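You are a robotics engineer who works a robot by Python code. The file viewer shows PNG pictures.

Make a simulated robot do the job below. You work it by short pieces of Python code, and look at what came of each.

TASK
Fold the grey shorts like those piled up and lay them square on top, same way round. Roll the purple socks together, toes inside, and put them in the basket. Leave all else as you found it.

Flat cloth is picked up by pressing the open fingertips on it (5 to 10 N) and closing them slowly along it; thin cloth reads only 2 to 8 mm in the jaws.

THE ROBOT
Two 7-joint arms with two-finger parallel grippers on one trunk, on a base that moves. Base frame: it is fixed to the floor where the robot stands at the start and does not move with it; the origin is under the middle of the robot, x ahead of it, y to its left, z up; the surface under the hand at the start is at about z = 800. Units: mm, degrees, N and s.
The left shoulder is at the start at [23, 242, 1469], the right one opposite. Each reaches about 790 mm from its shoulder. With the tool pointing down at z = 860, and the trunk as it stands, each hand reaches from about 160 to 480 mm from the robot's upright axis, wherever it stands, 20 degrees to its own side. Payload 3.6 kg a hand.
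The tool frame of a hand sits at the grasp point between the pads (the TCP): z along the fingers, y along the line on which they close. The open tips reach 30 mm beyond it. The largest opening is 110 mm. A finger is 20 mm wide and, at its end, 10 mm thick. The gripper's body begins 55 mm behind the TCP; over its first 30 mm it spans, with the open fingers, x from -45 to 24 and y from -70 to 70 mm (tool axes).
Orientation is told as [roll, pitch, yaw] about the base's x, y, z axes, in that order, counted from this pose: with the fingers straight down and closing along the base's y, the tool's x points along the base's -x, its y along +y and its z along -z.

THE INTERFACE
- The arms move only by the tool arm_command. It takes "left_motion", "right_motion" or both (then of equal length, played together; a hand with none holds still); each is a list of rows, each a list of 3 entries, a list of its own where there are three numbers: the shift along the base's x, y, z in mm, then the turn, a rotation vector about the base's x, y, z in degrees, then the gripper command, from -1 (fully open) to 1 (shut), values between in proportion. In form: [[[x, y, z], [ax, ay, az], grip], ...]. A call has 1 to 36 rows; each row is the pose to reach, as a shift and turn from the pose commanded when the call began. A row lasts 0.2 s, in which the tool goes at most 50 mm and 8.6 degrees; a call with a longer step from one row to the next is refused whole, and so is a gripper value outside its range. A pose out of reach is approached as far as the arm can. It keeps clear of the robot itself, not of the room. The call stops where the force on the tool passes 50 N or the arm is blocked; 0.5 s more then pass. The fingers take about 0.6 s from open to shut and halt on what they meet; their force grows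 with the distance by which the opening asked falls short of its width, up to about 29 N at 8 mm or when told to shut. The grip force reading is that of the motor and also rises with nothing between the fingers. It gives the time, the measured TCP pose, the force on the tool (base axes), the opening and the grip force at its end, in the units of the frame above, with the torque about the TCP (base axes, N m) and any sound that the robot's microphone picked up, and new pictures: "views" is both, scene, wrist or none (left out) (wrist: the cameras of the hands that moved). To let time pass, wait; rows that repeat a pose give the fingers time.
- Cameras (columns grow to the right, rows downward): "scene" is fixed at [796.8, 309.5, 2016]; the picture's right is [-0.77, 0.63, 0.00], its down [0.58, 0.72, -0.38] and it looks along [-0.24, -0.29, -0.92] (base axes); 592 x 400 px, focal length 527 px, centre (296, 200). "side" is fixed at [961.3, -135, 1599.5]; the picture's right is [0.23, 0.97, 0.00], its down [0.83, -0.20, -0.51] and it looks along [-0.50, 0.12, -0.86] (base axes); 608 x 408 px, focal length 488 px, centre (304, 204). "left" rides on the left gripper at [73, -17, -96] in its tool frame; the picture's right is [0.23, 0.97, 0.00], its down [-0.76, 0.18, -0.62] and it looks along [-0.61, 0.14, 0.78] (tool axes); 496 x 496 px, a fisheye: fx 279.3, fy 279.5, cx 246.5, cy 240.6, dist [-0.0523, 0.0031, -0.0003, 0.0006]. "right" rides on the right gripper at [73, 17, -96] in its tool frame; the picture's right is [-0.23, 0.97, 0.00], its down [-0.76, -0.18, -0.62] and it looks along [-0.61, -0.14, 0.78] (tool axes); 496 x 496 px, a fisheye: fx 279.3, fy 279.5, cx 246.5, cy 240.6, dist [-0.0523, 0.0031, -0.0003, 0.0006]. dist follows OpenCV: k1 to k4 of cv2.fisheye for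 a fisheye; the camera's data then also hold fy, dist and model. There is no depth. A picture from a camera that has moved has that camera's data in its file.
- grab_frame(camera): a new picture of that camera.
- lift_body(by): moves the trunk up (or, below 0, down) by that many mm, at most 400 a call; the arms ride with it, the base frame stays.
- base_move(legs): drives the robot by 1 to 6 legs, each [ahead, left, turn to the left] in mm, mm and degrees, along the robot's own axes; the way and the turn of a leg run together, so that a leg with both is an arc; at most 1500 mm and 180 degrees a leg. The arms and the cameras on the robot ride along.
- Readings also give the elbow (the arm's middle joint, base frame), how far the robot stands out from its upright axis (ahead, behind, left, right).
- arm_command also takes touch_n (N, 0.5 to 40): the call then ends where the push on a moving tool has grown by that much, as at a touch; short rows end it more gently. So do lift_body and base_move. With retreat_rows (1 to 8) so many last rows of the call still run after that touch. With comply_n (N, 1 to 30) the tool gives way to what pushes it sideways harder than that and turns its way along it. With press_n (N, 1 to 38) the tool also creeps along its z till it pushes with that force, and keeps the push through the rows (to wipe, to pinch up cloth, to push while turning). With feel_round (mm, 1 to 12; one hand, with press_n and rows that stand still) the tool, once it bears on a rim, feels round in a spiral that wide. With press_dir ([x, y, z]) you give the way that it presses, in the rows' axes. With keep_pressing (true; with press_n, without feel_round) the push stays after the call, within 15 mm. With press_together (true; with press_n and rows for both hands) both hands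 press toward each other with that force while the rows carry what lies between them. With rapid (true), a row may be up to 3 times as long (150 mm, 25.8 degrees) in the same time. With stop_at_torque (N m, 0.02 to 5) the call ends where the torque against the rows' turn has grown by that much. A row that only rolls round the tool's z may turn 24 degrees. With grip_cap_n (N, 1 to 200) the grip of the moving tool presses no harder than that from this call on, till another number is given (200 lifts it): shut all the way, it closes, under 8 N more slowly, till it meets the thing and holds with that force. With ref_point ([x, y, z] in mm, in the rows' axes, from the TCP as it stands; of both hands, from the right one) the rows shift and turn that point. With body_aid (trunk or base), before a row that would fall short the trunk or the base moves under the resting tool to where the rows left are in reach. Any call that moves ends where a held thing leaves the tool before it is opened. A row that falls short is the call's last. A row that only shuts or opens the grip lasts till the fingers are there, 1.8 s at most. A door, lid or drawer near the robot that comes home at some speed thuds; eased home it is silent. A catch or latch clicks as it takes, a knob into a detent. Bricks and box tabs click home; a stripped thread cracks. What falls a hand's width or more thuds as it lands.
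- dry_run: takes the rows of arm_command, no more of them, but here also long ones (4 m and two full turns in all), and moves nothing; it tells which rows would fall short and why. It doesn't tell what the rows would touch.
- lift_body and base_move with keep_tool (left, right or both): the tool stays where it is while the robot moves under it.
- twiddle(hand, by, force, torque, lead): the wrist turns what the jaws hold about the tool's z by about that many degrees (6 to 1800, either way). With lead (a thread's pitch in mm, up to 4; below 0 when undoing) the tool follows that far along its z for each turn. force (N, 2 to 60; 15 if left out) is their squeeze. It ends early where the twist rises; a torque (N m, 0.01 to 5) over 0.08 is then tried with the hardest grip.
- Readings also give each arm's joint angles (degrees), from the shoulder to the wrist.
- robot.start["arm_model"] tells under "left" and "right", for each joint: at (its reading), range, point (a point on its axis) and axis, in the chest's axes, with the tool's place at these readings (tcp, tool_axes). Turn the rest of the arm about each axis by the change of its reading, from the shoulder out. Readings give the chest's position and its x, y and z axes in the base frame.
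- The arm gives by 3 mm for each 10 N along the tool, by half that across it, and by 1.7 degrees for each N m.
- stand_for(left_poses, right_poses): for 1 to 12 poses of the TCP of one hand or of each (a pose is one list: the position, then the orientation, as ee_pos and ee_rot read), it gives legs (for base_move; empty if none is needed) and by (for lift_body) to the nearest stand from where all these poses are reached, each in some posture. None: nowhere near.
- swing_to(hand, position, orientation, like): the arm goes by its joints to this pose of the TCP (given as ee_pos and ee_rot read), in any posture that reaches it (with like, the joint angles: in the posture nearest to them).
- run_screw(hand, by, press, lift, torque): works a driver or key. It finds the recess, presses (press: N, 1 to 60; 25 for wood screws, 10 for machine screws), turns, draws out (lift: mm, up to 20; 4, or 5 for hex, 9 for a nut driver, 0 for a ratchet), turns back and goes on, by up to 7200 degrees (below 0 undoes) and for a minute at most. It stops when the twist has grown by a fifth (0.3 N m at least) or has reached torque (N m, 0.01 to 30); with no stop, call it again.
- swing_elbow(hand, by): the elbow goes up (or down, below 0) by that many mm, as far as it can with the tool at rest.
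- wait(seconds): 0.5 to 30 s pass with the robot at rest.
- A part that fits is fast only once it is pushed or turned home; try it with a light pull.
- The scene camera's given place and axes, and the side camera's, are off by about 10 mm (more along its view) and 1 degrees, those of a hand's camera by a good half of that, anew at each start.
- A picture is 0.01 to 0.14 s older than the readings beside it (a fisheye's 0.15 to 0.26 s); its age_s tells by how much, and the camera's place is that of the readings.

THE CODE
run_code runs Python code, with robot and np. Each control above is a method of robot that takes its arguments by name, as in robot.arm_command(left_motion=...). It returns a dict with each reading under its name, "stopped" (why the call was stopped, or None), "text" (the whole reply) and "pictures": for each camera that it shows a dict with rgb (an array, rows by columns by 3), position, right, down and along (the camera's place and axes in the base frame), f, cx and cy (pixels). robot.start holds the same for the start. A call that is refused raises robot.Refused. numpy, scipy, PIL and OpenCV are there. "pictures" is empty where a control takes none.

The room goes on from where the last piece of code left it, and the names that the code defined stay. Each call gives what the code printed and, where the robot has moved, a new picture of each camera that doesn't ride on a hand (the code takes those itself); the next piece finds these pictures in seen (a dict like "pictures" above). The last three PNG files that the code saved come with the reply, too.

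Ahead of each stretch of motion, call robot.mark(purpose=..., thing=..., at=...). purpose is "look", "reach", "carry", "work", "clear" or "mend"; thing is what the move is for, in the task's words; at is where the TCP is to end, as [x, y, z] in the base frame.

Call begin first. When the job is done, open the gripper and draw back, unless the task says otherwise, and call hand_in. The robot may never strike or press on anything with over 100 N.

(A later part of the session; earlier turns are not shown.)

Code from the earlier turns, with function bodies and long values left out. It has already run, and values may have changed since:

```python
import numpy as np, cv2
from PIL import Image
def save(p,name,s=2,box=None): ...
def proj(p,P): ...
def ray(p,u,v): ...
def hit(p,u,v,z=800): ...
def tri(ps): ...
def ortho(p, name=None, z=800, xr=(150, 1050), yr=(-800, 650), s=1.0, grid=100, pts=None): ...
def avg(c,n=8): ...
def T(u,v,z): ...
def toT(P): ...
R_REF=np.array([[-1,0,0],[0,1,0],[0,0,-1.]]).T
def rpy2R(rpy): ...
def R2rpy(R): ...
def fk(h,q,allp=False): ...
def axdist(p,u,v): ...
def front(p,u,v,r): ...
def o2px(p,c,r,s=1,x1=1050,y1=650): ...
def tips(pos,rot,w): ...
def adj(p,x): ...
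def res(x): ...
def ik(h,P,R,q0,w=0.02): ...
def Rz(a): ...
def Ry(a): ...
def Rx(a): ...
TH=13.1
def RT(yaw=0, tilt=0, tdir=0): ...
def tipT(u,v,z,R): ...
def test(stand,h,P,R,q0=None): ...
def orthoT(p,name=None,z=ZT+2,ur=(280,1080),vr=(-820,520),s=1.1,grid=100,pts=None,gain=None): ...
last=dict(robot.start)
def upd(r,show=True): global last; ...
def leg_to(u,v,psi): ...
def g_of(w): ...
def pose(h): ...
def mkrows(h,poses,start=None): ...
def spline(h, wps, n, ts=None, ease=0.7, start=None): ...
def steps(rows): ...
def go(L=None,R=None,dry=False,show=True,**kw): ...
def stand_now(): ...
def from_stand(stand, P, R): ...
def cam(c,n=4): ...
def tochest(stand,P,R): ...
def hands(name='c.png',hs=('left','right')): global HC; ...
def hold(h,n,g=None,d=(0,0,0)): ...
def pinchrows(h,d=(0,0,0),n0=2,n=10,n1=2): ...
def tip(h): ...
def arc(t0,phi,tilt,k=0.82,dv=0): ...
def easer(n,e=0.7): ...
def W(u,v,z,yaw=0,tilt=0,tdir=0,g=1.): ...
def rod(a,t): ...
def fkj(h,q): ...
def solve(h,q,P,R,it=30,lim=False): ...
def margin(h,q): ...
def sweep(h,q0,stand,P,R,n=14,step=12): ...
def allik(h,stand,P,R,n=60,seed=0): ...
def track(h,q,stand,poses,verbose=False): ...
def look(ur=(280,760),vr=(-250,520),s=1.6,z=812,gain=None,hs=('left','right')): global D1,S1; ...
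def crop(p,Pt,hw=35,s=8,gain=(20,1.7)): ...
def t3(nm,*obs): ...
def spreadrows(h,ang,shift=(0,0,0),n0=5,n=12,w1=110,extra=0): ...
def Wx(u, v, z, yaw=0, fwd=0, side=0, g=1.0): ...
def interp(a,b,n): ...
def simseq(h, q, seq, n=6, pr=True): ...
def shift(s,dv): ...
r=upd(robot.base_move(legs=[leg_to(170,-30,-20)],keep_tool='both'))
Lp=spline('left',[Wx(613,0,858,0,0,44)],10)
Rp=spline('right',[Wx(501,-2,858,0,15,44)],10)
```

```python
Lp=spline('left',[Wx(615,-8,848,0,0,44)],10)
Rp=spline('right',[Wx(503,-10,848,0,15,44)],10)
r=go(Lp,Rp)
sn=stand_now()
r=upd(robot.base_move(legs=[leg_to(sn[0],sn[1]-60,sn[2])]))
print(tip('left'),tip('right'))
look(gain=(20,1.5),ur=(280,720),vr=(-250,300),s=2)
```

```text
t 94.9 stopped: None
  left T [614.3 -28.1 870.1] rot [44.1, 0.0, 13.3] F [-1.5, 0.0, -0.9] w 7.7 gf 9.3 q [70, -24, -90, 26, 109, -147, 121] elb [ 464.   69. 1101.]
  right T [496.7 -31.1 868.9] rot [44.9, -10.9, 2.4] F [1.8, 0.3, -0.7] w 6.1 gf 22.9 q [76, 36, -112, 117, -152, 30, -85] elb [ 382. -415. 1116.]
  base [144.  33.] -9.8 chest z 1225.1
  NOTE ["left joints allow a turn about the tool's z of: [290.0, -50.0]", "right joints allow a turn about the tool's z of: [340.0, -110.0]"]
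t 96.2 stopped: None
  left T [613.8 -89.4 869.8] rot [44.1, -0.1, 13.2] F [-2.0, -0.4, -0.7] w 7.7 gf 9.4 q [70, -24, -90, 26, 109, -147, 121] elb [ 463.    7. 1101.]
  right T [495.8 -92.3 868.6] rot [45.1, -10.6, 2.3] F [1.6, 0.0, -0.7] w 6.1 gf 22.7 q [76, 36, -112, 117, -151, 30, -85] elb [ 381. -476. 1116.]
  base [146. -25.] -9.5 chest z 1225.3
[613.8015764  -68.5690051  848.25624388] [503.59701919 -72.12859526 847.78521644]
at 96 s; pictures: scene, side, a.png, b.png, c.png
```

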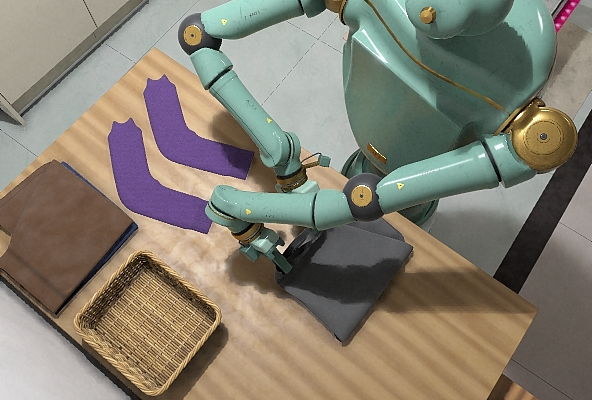

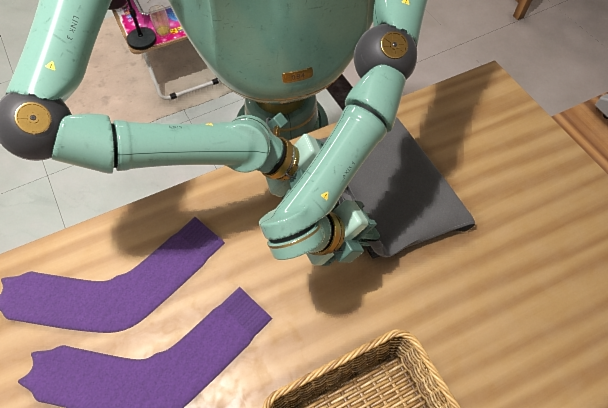

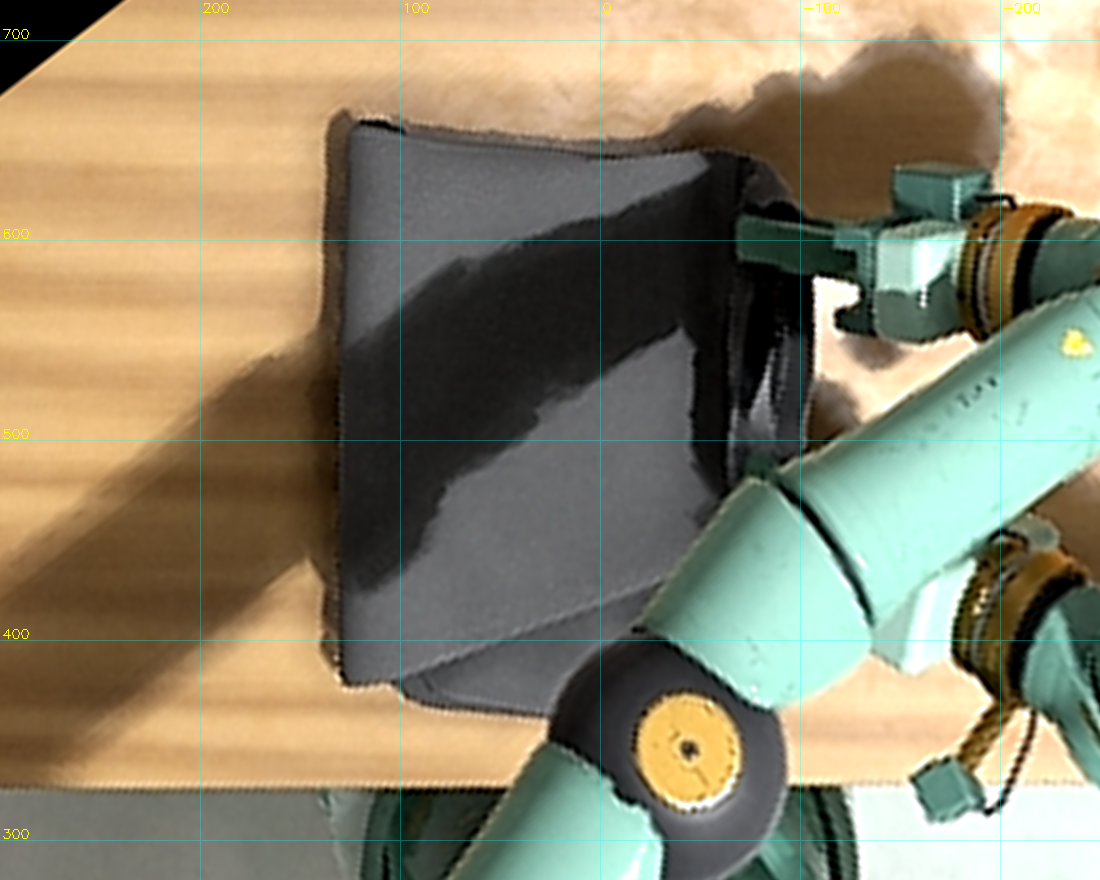

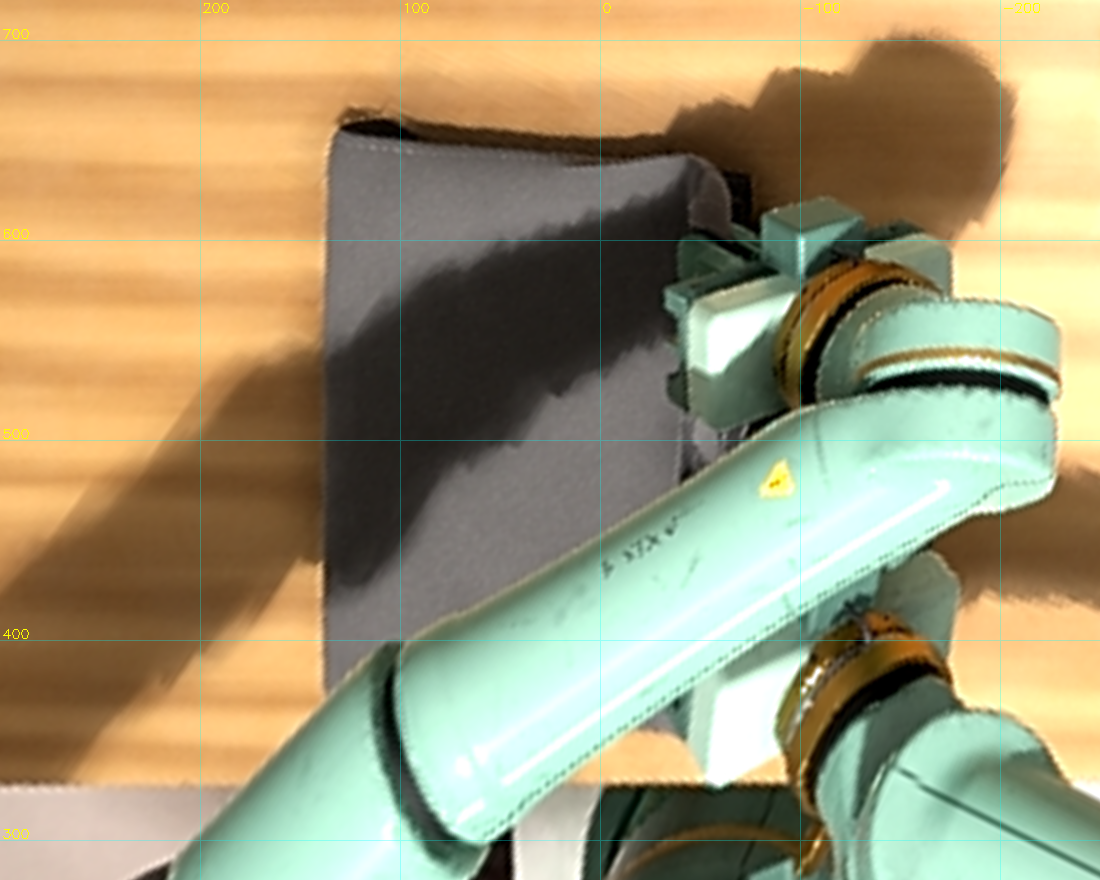

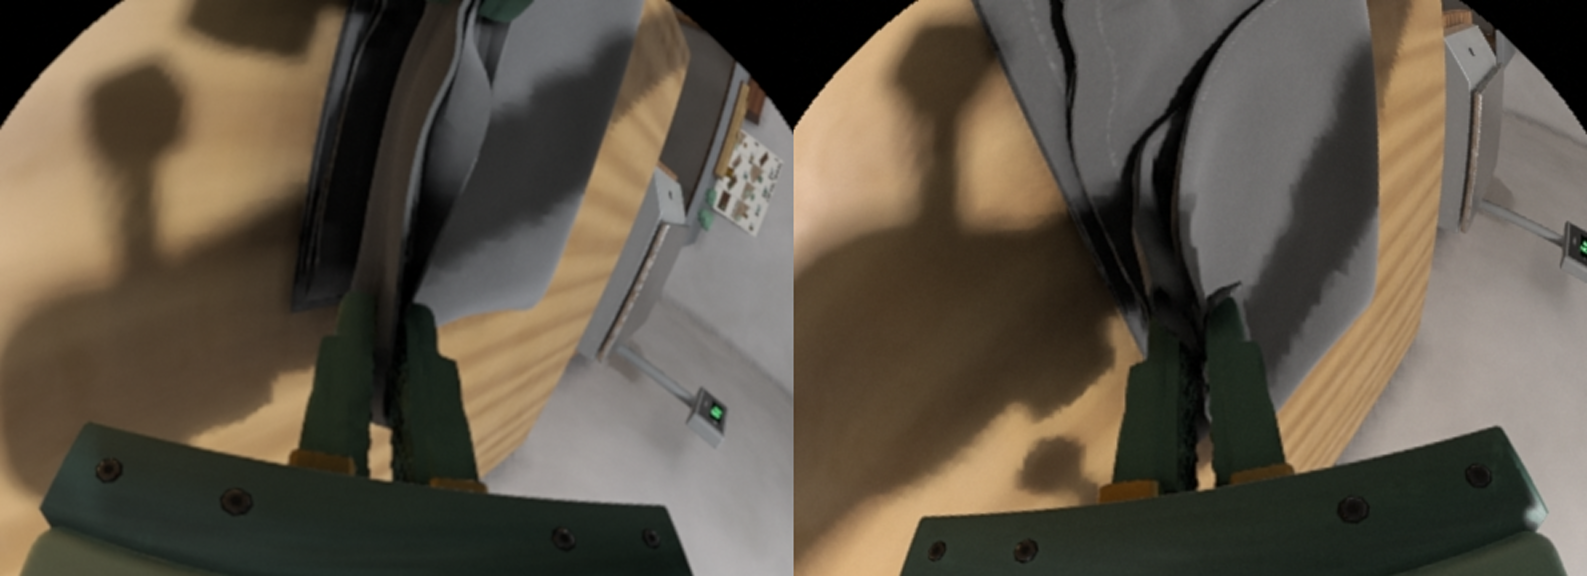

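```python
robot.mark(purpose='clear',thing='grey shorts',at=list(T(600,-135,935)))
g32=g_of(34)
Lp=spline('left',[Wx(614,-70,840,0,0,43,g32),Wx(614,-122,862,0,0,27,g32),Wx(612,-130,910,0,0,14,g32)],13,ts=[0.3,0.72,1],ease=0.3)
Rp=spline('right',[Wx(503,-73,840,0,15,43,g32),Wx(500,-125,862,0,15,29,g32),Wx(490,-135,910,0,15,16,g32)],13,ts=[0.3,0.72,1],ease=0.3)
go(Lp,Rp,dry=True)
r=go(Lp,Rp);look(gain=(20,1.5),ur=(280,720),vr=(-250,300),s=2)
```

```text
{'left_motion': (np.float64(14.9), np.float64(4.2)), 'right_motion': (np.float64(14.8), np.float64(3.7))} every row is in reach
t 99.5 stopped: None
  left T [ 612.1 -136.9  938.9] rot [13.8, 0.1, 13.2] F [-0.5, -0.6, -0.3] w 34.9 gf 0.1 q [77, -5, -79, 65, 114, -135, 128] elb [ 525.   95. 1123.]
  right T [ 483.1 -142.6  937.7] rot [16.4, -14.3, 9.0] F [0.0, 0.1, -0.6] w 32.3 gf 0.2 q [101, 30, -119, 131, -142, 64, -92] elb [ 420. -457. 1232.]
  base [146. -25.] -9.5 chest z 1225.2
  NOTE ["left joints allow a turn about the tool's z of: [310.0, -80.0]", "right joints allow a turn about the tool's z of: [300.0, -130.0]"]
at 100 s; pictures: scene, side, a.png, b.png, c.png
```

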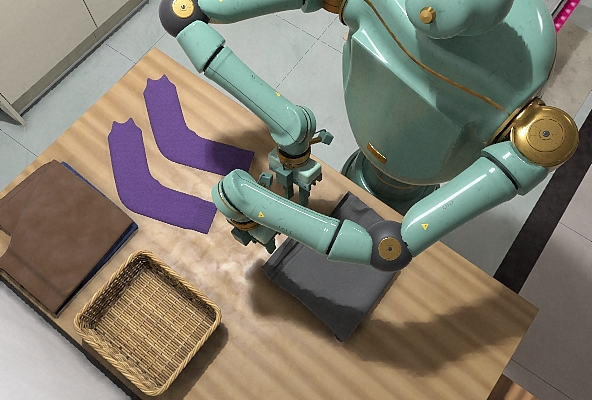

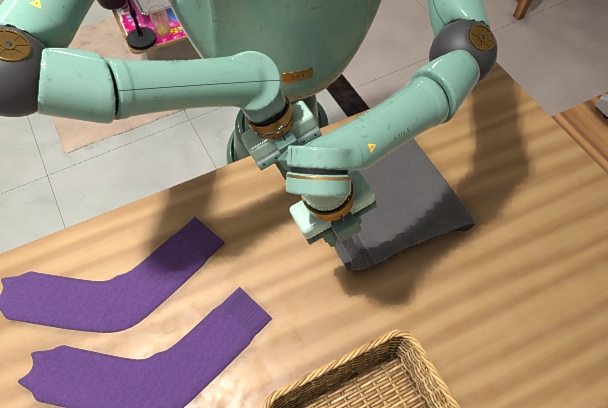

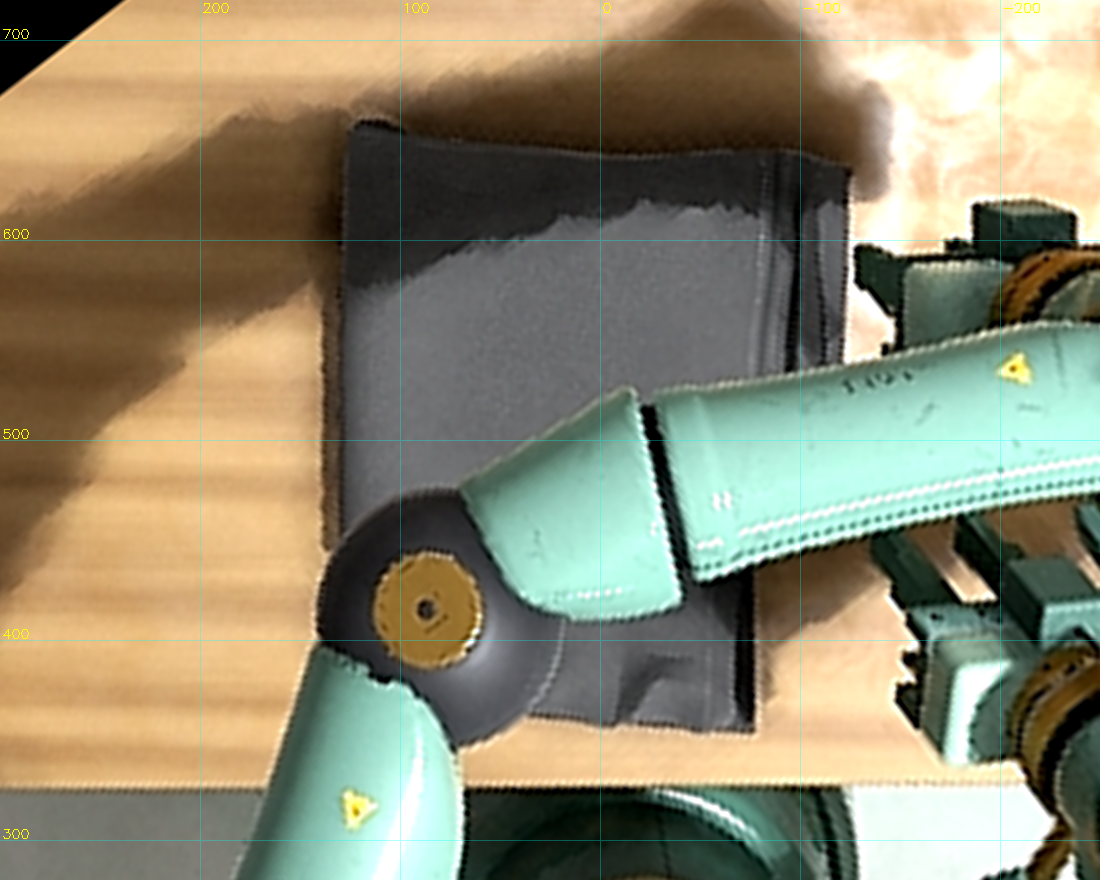

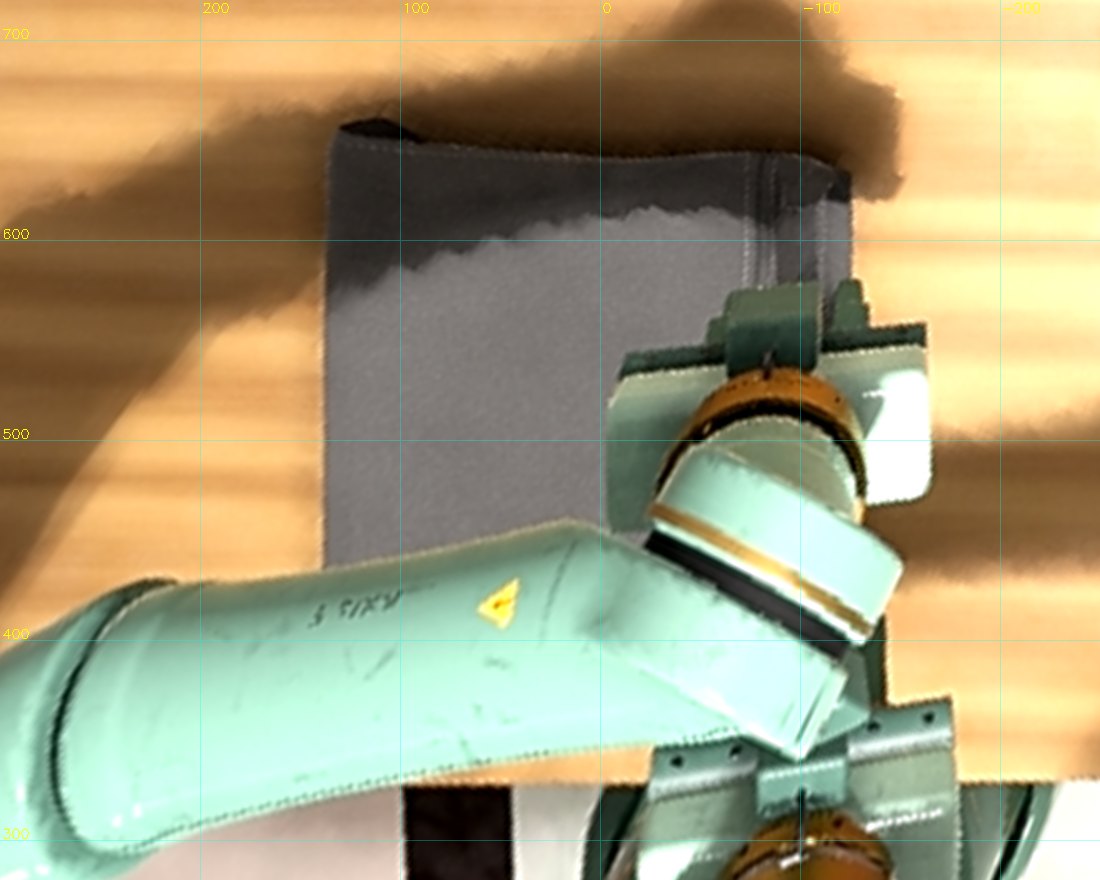

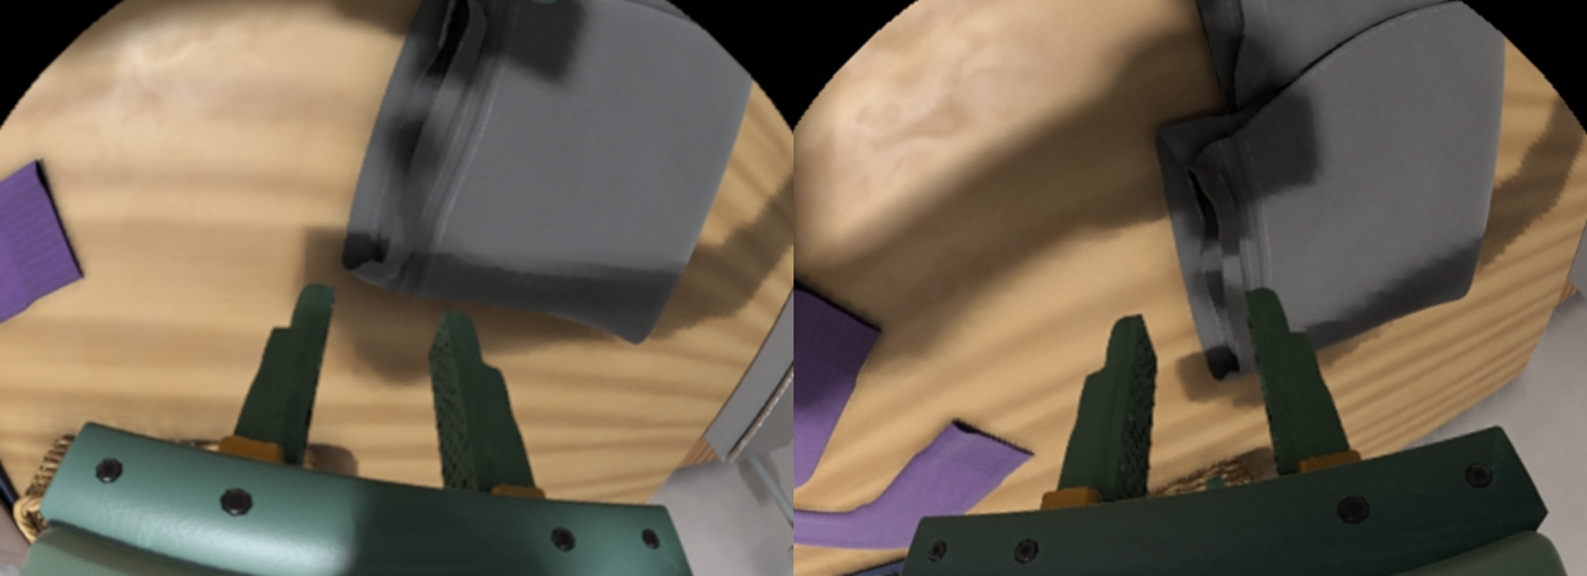

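```python
def B(h,c,al,tau,toe=0,sp=210,g=1.,yaw0=-180):
    s=1 if h=='left' else -1;a=np.radians(al)
    R=Rz(TH+al)@Rx(-tau)@Ry(s*toe)@Rz(yaw0)@R_REF
    return (tipT(c[0]+s*sp/2*np.cos(a),c[1]+s*sp/2*np.sin(a),c[2],R),R,g)
sP=(90,120,-10,1228);sQ=(190,-420,-8,1228)
sols=[x for x in allik('right',sP,*B('right',(517,125,808),0,4,10)[:2],n=120) if x[1][5]<0]
for m,q,el in sols[:25:2]: print(round(m),np.round(q),np.round(el))
```

```text
23 [  59.    0.  -96.  100.   82. -117.  -51.] [ 354. -149. 1035.]
23 [  43.   -0.  -80.  100.   75. -134.  -56.] [ 297. -135.  977.]
22 [  39.   -1.  -77.  100.   73. -136.  -58.] [ 283. -129.  967.]
20 [  33.   -3.  -71.  100.   68. -140.  -62.] [ 258. -116.  952.]
19 [  31.   -4.  -69.  100.   67. -142.  -63.] [ 249. -110.  948.]
17 [  26.   -6.  -64.  100.   61. -143.  -69.] [226. -94. 939.]
6 [   9.  -17.  -50.  100.   33. -138.  -95.] [156. -29. 934.]
1 [   3.  -22.  -44.  100.   20. -132. -107.] [133.   1. 944.]
at 100 s; pictures: none, as the robot has not moved
```

```python
sn=stand_now();cur={h:pose(h)+(1.,) for h in ('left','right')}
qR0=[70,2,-105,100,85,-105,-48]
sP=(90,130,-10,1228);sQ=(190,-420,-8,1228)
dv=sQ[1]-sP[1]
for h,q0 in (('left',None),('right',qR0)):
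    seq=[]
    if h=='left':
        q0=last['left_joint angles'];seq=[(sn,cur['left']),(sP,B(h,(517,125,890),90,0,0))]
    seq+=[(sP,B(h,(517,125,850),0,4,10 if h=='right' else 0)),(sP,B(h,(517,115,808),0,4,10 if h=='right' else 0)),(sP,B(h,(545,70,930),20,22,8)),(sP,B(h,(620,20,1040),55,50,5)),(sP,B(h,(700,-10,1095),88,72,3)),
         (sQ,B(h,(800,-560,1095),90,72,3)),(sQ,B(h,(978,-560,1085),90,80,0)),(sQ,B(h,(870,-560,960),90,65,0)),(sQ,B(h,(765,-560,848),90,48,0))]
    simseq(h,q0,seq,n=5)
```

```text
left (27, [67, 44, -76, 117, 104, -113, 27], [440, 509, 1110])
    left (34, [63, 19, -66, 78, 94, -109, -83], [463, 382, 1069])
    left (39, [60, 16, -67, 71, 87, -103, -89], [454, 365, 1052])
    left (41, [64, 25, -55, 83, 102, -101, -74], [465, 414, 1081])
    left (33, [57, 32, -47, 111, 64, -85, -34], [440, 457, 1063])
    left (29, [57, 17, -57, 110, 23, -109, 7], [448, 374, 1044])
    left (34, [62, 15, -63, 108, 26, -112, 13], [552, -175, 1062])
    left (30, [80, 7, -79, 58, 10, -68, 14], [585, -226, 1140])
    left (32, [65, 13, -76, 80, 20, -87, 18], [556, -190, 1068])
    left (36, [52, 14, -76, 88, 29, -97, 21], [517, -179, 1016])
    right (25, [62, 4, -98, 103, 82, -115, -51], [358, -158, 1044])
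    right (27, [89, 6, -102, 115, 111, -127, -57], [410, -184, 1181])
    right (21, [105, 21, -108, 123, 89, -124, -101], [384, -262, 1263])
    right (21, [109, 38, -117, 112, 27, -65, -147], [329, -338, 1269])
    right (24, [110, 42, -118, 113, 25, -62, -148], [431, -894, 1269])
    right (26, [99, 15, -118, 57, 8, -35, -144], [511, -772, 1222])
    right (24, [94, 27, -120, 83, 19, -50, -148], [484, -830, 1200])
    right (21, [90, 30, -126, 95, 29, -54, -149], [470, -847, 1178])
at 100 s; pictures: none, as the robot has not moved
```

```python
robot.mark(purpose='reach',thing='folded grey shorts: cross fold',at=list(T(622,120,836)))
g58=g_of(58)
PL,RL=from_stand(sP,*B('left',(517,122,905),0,0,0,yaw0=-179)[:2])
print(toT(PL),R2rpy(RL))
P0,R0_=pose('left')
Rm=RT(-90,0)
Lp=spline('left',[((P0+PL)/2+[0,0,10],Rm,g_of(46)),(PL,RL,g58)],24,ts=[0.5,1],ease=0.15)
Rp=spline('right',[Wx(480,-170,975,0,12,8,g58)],24,ease=0.9)
go(Lp,Rp,dry=True)
```

```text
[678.21606941 -28.12938258 932.18066354] [   0.     0.  -165.4]
{'left_motion': (np.float64(5.7), np.float64(8.0)), 'right_motion': (np.float64(4.5), np.float64(0.5))} every row is in reach
at 100 s; pictures: scene, side
```

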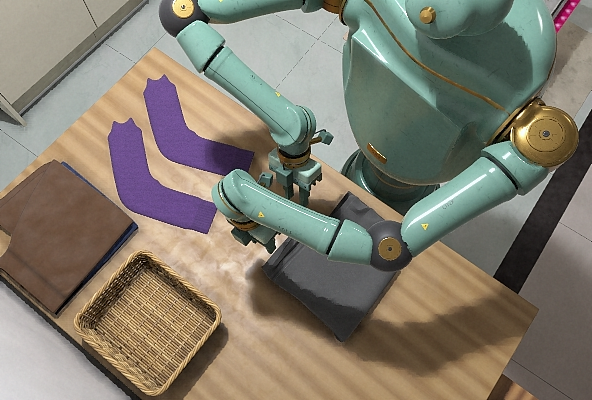

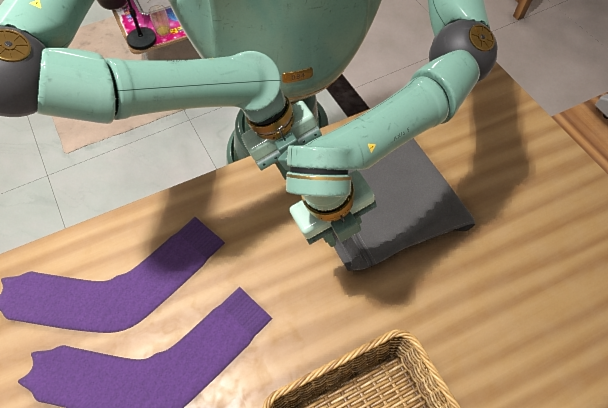

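```python
r=go(Lp,None)
PR,RR=from_stand(sP,*B('right',(517,100,925),0,0,10)[:2])
print(toT(PR),R2rpy(RR))
p,r_,Rc,o=tochest(stand_now(),PR,RR);q,e=solve('right',[85,10,-105,112,95,-110,-48],p,r_);print(np.round(q),e)
try:
    r=upd(robot.swing_to(hand='right',position=[float(a) for a in PR],orientation=[float(a) for a in R2rpy(RR)],like=[float(a) for a in q]))
except robot.Refused as ex: print('refused',ex)
```

```text
t 104.8 stopped: None
  left T [678.3 -27.3 932. ] rot [0.3, -0.3, -165.5] F [-0.2, -0.1, -0.1] w 57.0 gf 0.0 q [58, 10, -46, 80, 99, -142, -68] elb [ 504.  191. 1044.]
  right T [ 483.1 -142.5  937.6] rot [16.4, -14.3, 9.0] F [0.0, 0.0, -0.5] w 32.3 gf 0.0 q [101, 30, -119, 131, -142, 63, -92] elb [ 420. -457. 1232.]
  base [146. -25.] -9.5 chest z 1225.2
  NOTE ["left joints allow a turn about the tool's z of: [110.0, -240.0]"]
[463.2043764  -52.01064073 951.73456831] [   0.    10.  -166.4]
[  87.    7.  -99.  118.  101. -107.  -43.] 0.08447647712562614
t 110.1 stopped: None
  left T [678.  -27.2 932.7] rot [0.3, -0.2, -165.4] F [-0.1, -0.3, -0.1] w 57.0 gf 0.2 q [58, 10, -46, 80, 99, -142, -67] elb [ 504.  191. 1044.]
  right T [463.  -51.5 951.7] rot [0.1, 9.9, -166.2] F [0.0, 0.2, -0.3] w 32.3 gf 0.0 q [89, 6, -100, 118, 101, -105, -44] elb [ 468. -336. 1174.]
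  base [146. -25.] -9.5 chest z 1224.9
at 110 s; pictures: scene, side
```

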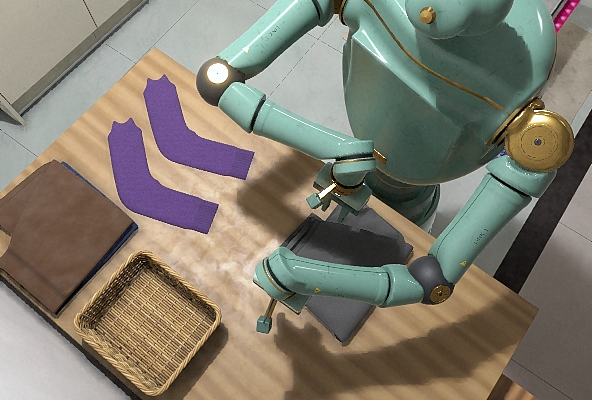

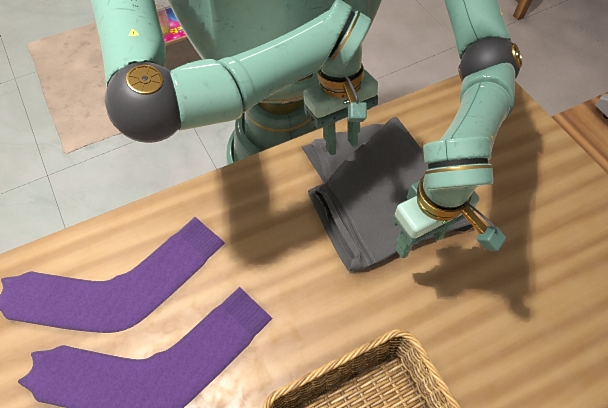

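```python
r=upd(robot.base_move(legs=[leg_to(*sP[:3])]))
look(gain=(20,1.5),ur=(320,700),vr=(-180,220),s=2.4,z=820)
a=orthoT(HC['left'],None,z=820,ur=(320,700),vr=(-100,220),s=2.2,grid=50,gain=(20,1.5));b=orthoT(HC['right'],None,z=820,ur=(320,700),vr=(-100,220),s=2.2,grid=50,gain=(20,1.5))
Image.fromarray(np.hstack([a,b])).save('c.png')
```

```text
t 112.1 stopped: None
  left T [623.7 123.4 932.9] rot [0.3, -0.2, -165.8] F [-0.5, -0.5, -0.3] w 57.0 gf 0.1 q [58, 10, -46, 80, 99, -142, -67] elb [ 451.  343. 1044.]
  right T [408.3 100.7 951.8] rot [0.1, 9.9, -166.6] F [-0.2, 0.2, -0.3] w 32.3 gf 0.1 q [89, 7, -100, 118, 101, -105, -44] elb [ 411. -185. 1174.]
  base [ 91. 125.] -10.5 chest z 1225.0
at 112 s; pictures: scene, side, a.png, b.png, c.png
```

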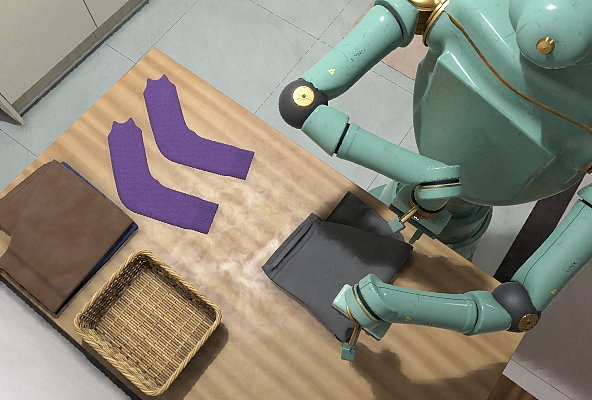

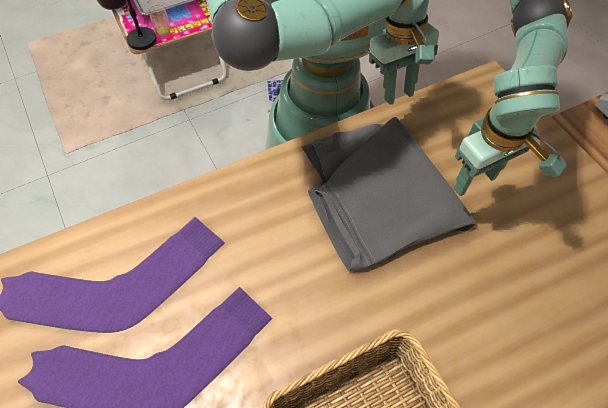

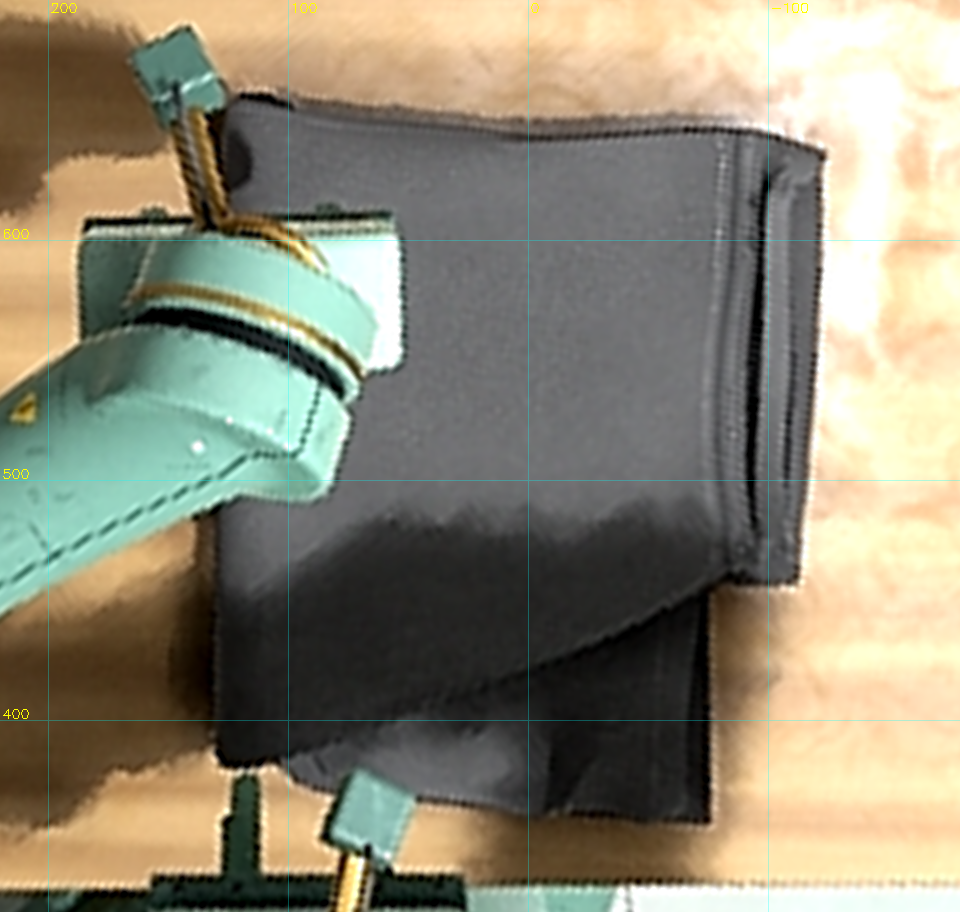

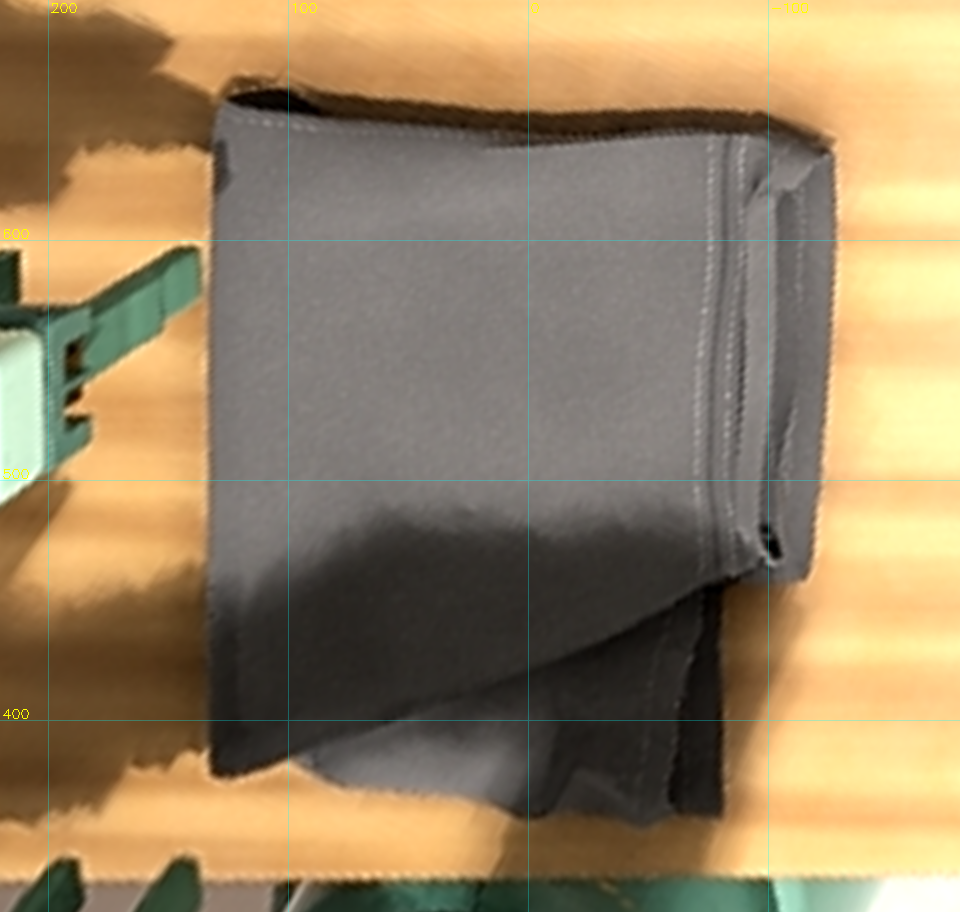

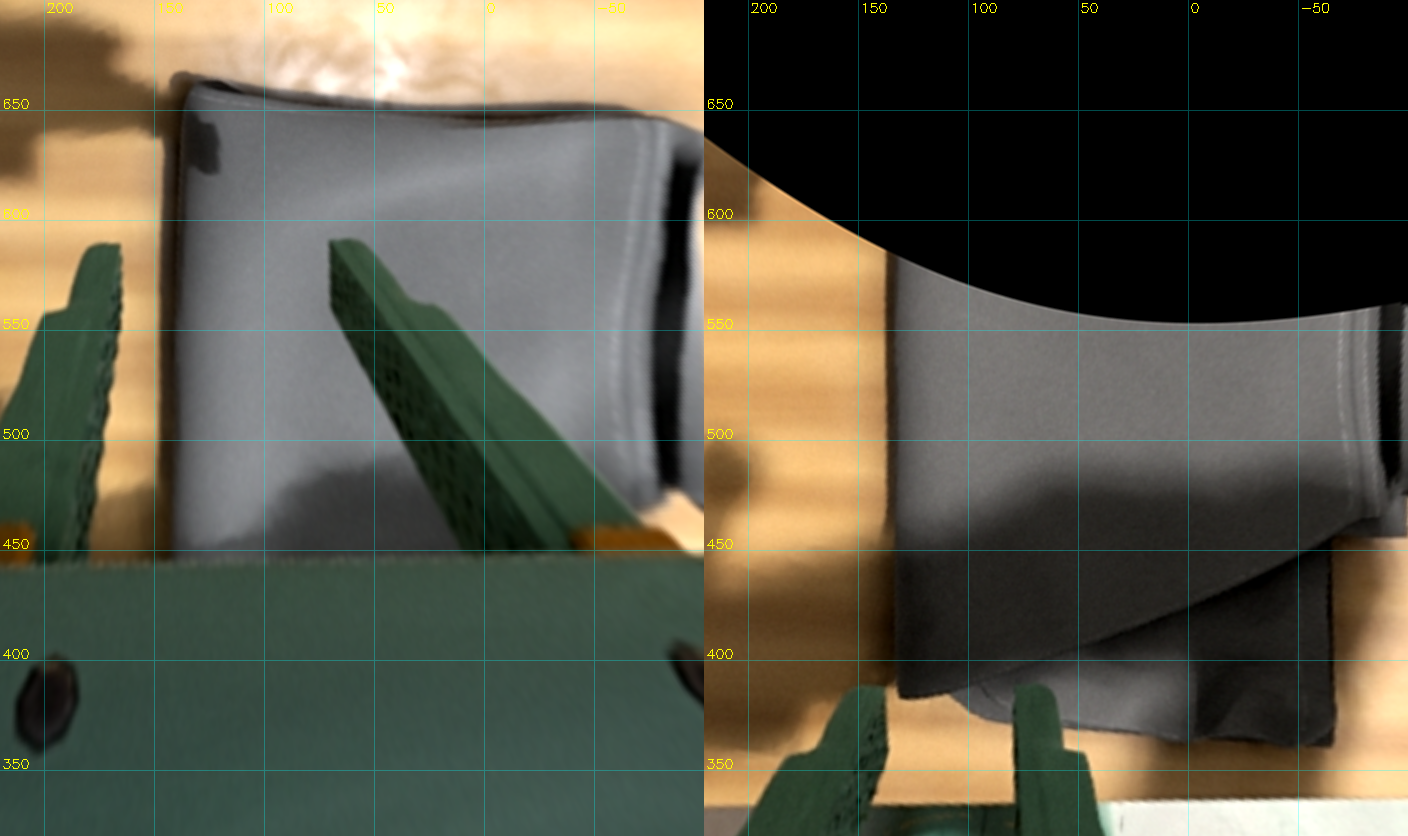

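```python
Lp=spline('left',[B('left',(523.5,126,850),0,7,0,203,g58),B('left',(523.5,126,818),0,7,0,203,g58)],10,ts=[0.65,1])
Rp=spline('right',[B('right',(523.5,124,852),0,7,10,203,g58),B('right',(523.5,124,820),0,7,10,203,g58)],10,ts=[0.65,1])
go(Lp,Rp,dry=True)
r=go(Lp,Rp)
r=go(hold('left',5,d=(0,0,-4)),hold('right',5,d=(0,0,-4)),press_n=7,press_dir=[0,0,-1]);hands()
```

```text
{'left_motion': (np.float64(11.5), np.float64(1.6)), 'right_motion': (np.float64(15.0), np.float64(1.6))} every row is in reach
t 114.5 stopped: None
  left T [624.9 129.5 847.8] rot [6.9, -0.1, -166.8] F [0.3, -0.4, 0.4] w 57.0 gf 0.0 q [47, 11, -41, 76, 78, -119, -92] elb [ 418.  352. 1002.]
  right T [417.3 126.9 849.2] rot [7.2, 9.9, -165.6] F [-0.1, 0.1, -0.1] w 57.3 gf 0.0 q [78, -4, -110, 100, 91, -102, -48] elb [ 403. -128. 1115.]
  base [ 91. 125.] -10.5 chest z 1225.0
  NOTE ["left joints allow a turn about the tool's z of: [80.0, -210.0]", "right joints allow a turn about the tool's z of: [220.0, -120.0]"]
t 115.8 stopped: None
  left T [625.  129.  835.2] rot [7.2, 0.0, -166.8] F [-1.0, 0.9, 6.0] w 56.6 gf 0.1 q [47, 10, -42, 74, 76, -116, -94] elb [ 415.  350. 1000.]
  right T [416.4 127.8 836.3] rot [7.2, 10.0, -165.5] F [0.4, 0.2, 7.0] w 57.3 gf 0.1 q [76, -4, -110, 98, 89, -101, -49] elb [ 399. -126. 1106.]
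  base [ 91. 125.] -10.5 chest z 1225.3
  NOTE ["left joints allow a turn about the tool's z of: [80.0, -210.0]", "right joints allow a turn about the tool's z of: [220.0, -120.0]"]
at 116 s; pictures: scene, side, c.png
```

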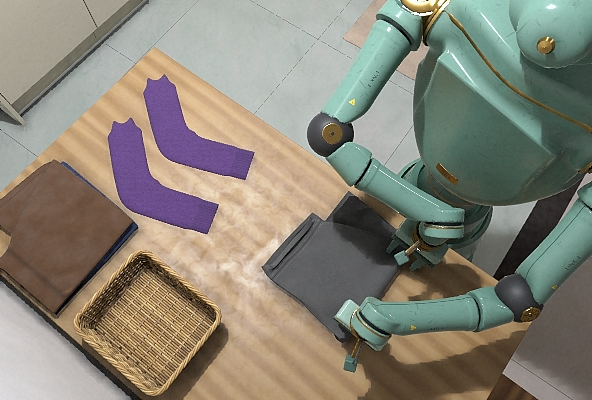

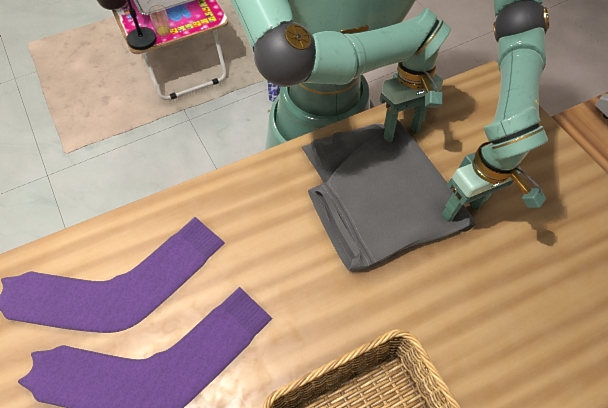

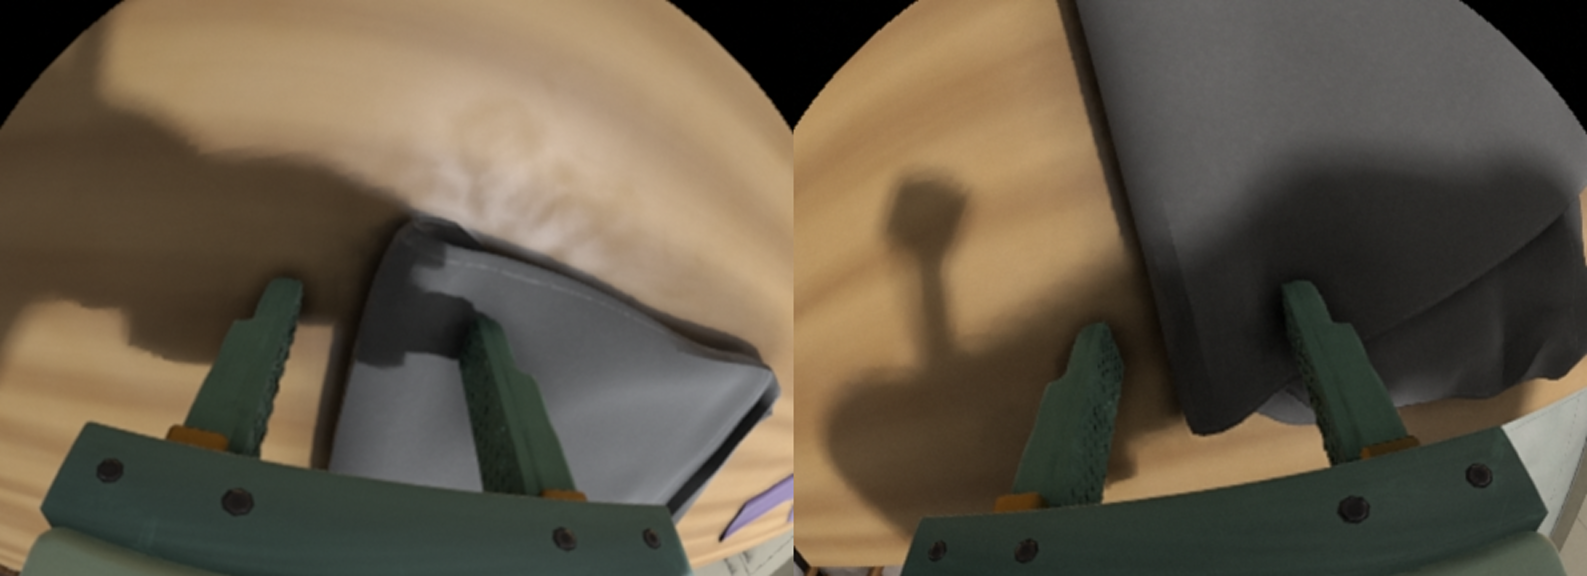

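```python
r=go(pinchrows('left',(0,-20,0),1),pinchrows('right',(0,-20,0),1),press_n=7,press_dir=[0,0,-1]);hands()
print(tip('left'),tip('right'))
```

```text
t 118.8 stopped: None
  left T [624.6 109.6 842.4] rot [7.3, 0.1, -166.8] F [-3.2, 0.7, 11.1] w 8.3 gf 25.7 q [48, 8, -43, 72, 76, -116, -93] elb [ 419.  336. 1005.]
  right T [416.3 109.1 840.5] rot [6.9, 10.1, -165.6] F [-0.4, 3.1, 9.0] w 9.0 gf 28.2 q [77, 0, -111, 102, 88, -101, -49] elb [ 399. -145. 1110.]
  base [ 91. 125.] -10.5 chest z 1224.9
  NOTE ["left joints allow a turn about the tool's z of: [80.0, -230.0]", "right joints allow a turn about the tool's z of: [220.0, -120.0]"]
[624.65108499 105.77535298 812.64321204] [421.56222437 105.60874243 811.1788172 ]
at 119 s; pictures: scene, side, c.png
```

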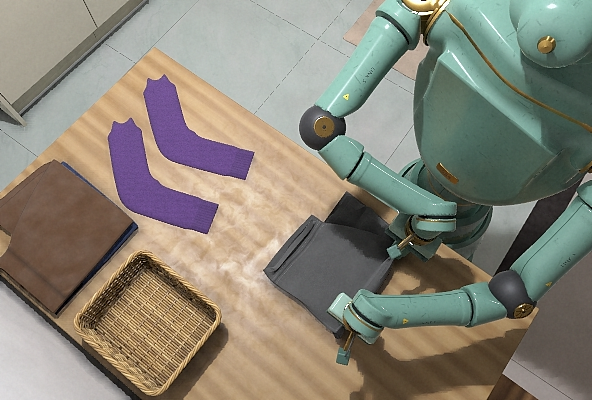

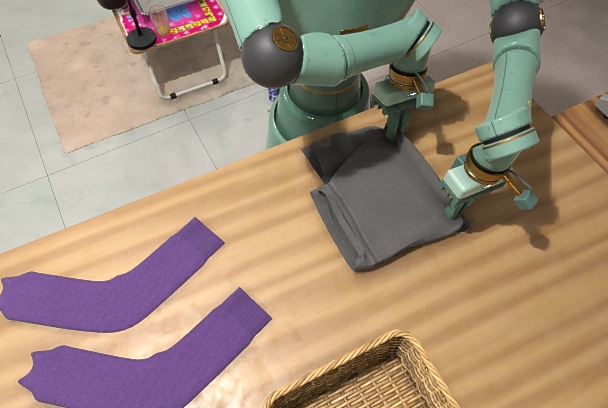

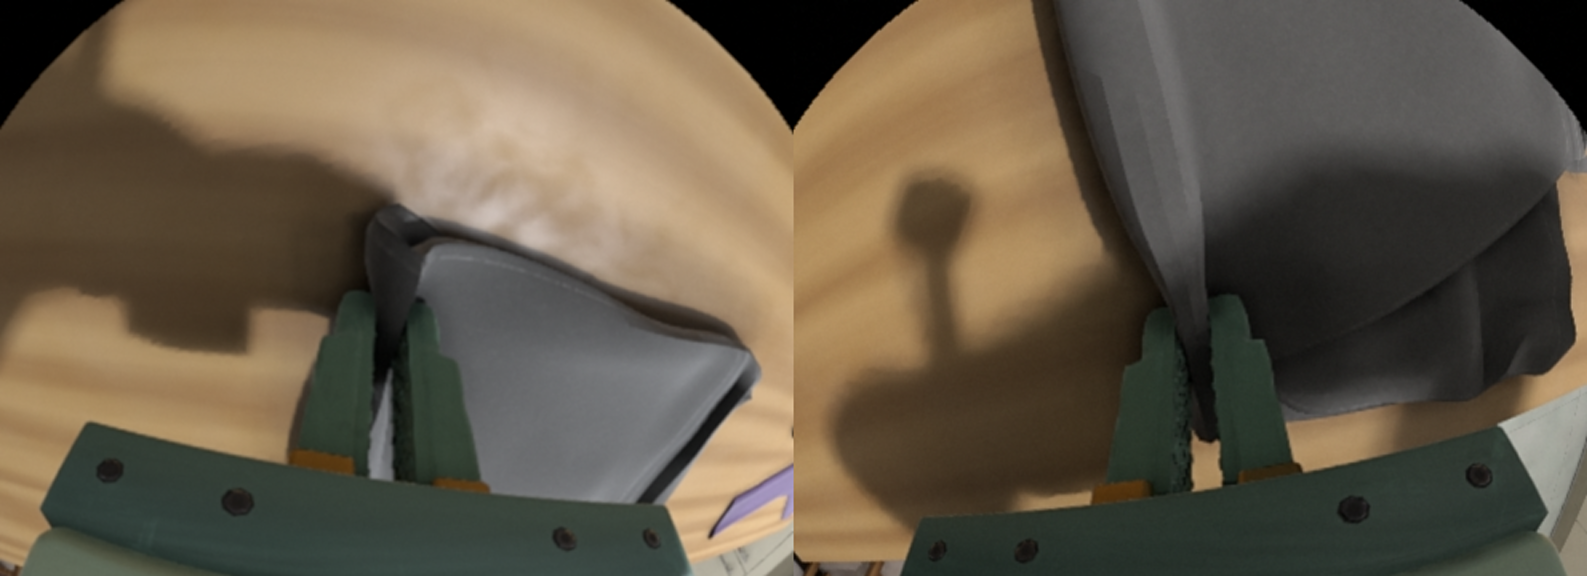

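```python
robot.mark(purpose='carry',thing='folded grey shorts: onto the pile',at=list(T(745,-457,870)))
SP=203
def both(wps,n,**k):
    return [spline(h,[B(h,c,al,tau,(toe if h=='right' else toeL),SP) for c,al,tau,toe,toeL in wps],n,**k) for h in('left','right')]
Lp,Rp=both([((523,40,930),0,20,10,0)],9)
go(Lp,Rp,dry=True)
r=go(Lp,Rp);hands()
save(cam('side'),'a.png',3,(270,60,540,300))
```

```text
{'left_motion': (np.float64(19.5), np.float64(1.9)), 'right_motion': (np.float64(19.6), np.float64(2.0))} every row is in reach
t 121.3 stopped: None
  left T [625.3  50.4 953.7] rot [19.7, -0.3, -167.1] F [-0.7, -1.0, -1.1] w 7.0 gf 22.5 q [56, 5, -39, 79, 90, -123, -83] elb [ 443.  317. 1035.]
  right T [417.2  48.1 954.1] rot [20.7, 9.2, -163.5] F [0.6, 0.3, -0.8] w 7.7 gf 24.4 q [100, 1, -110, 114, 116, -113, -40] elb [ 420. -156. 1230.]
  base [ 91. 125.] -10.5 chest z 1224.9
  NOTE ["left joints allow a turn about the tool's z of: [90.0, -260.0]", "right joints allow a turn about the tool's z of: [240.0, -160.0]"]
at 121 s; pictures: scene, side, c.png, a.png
```

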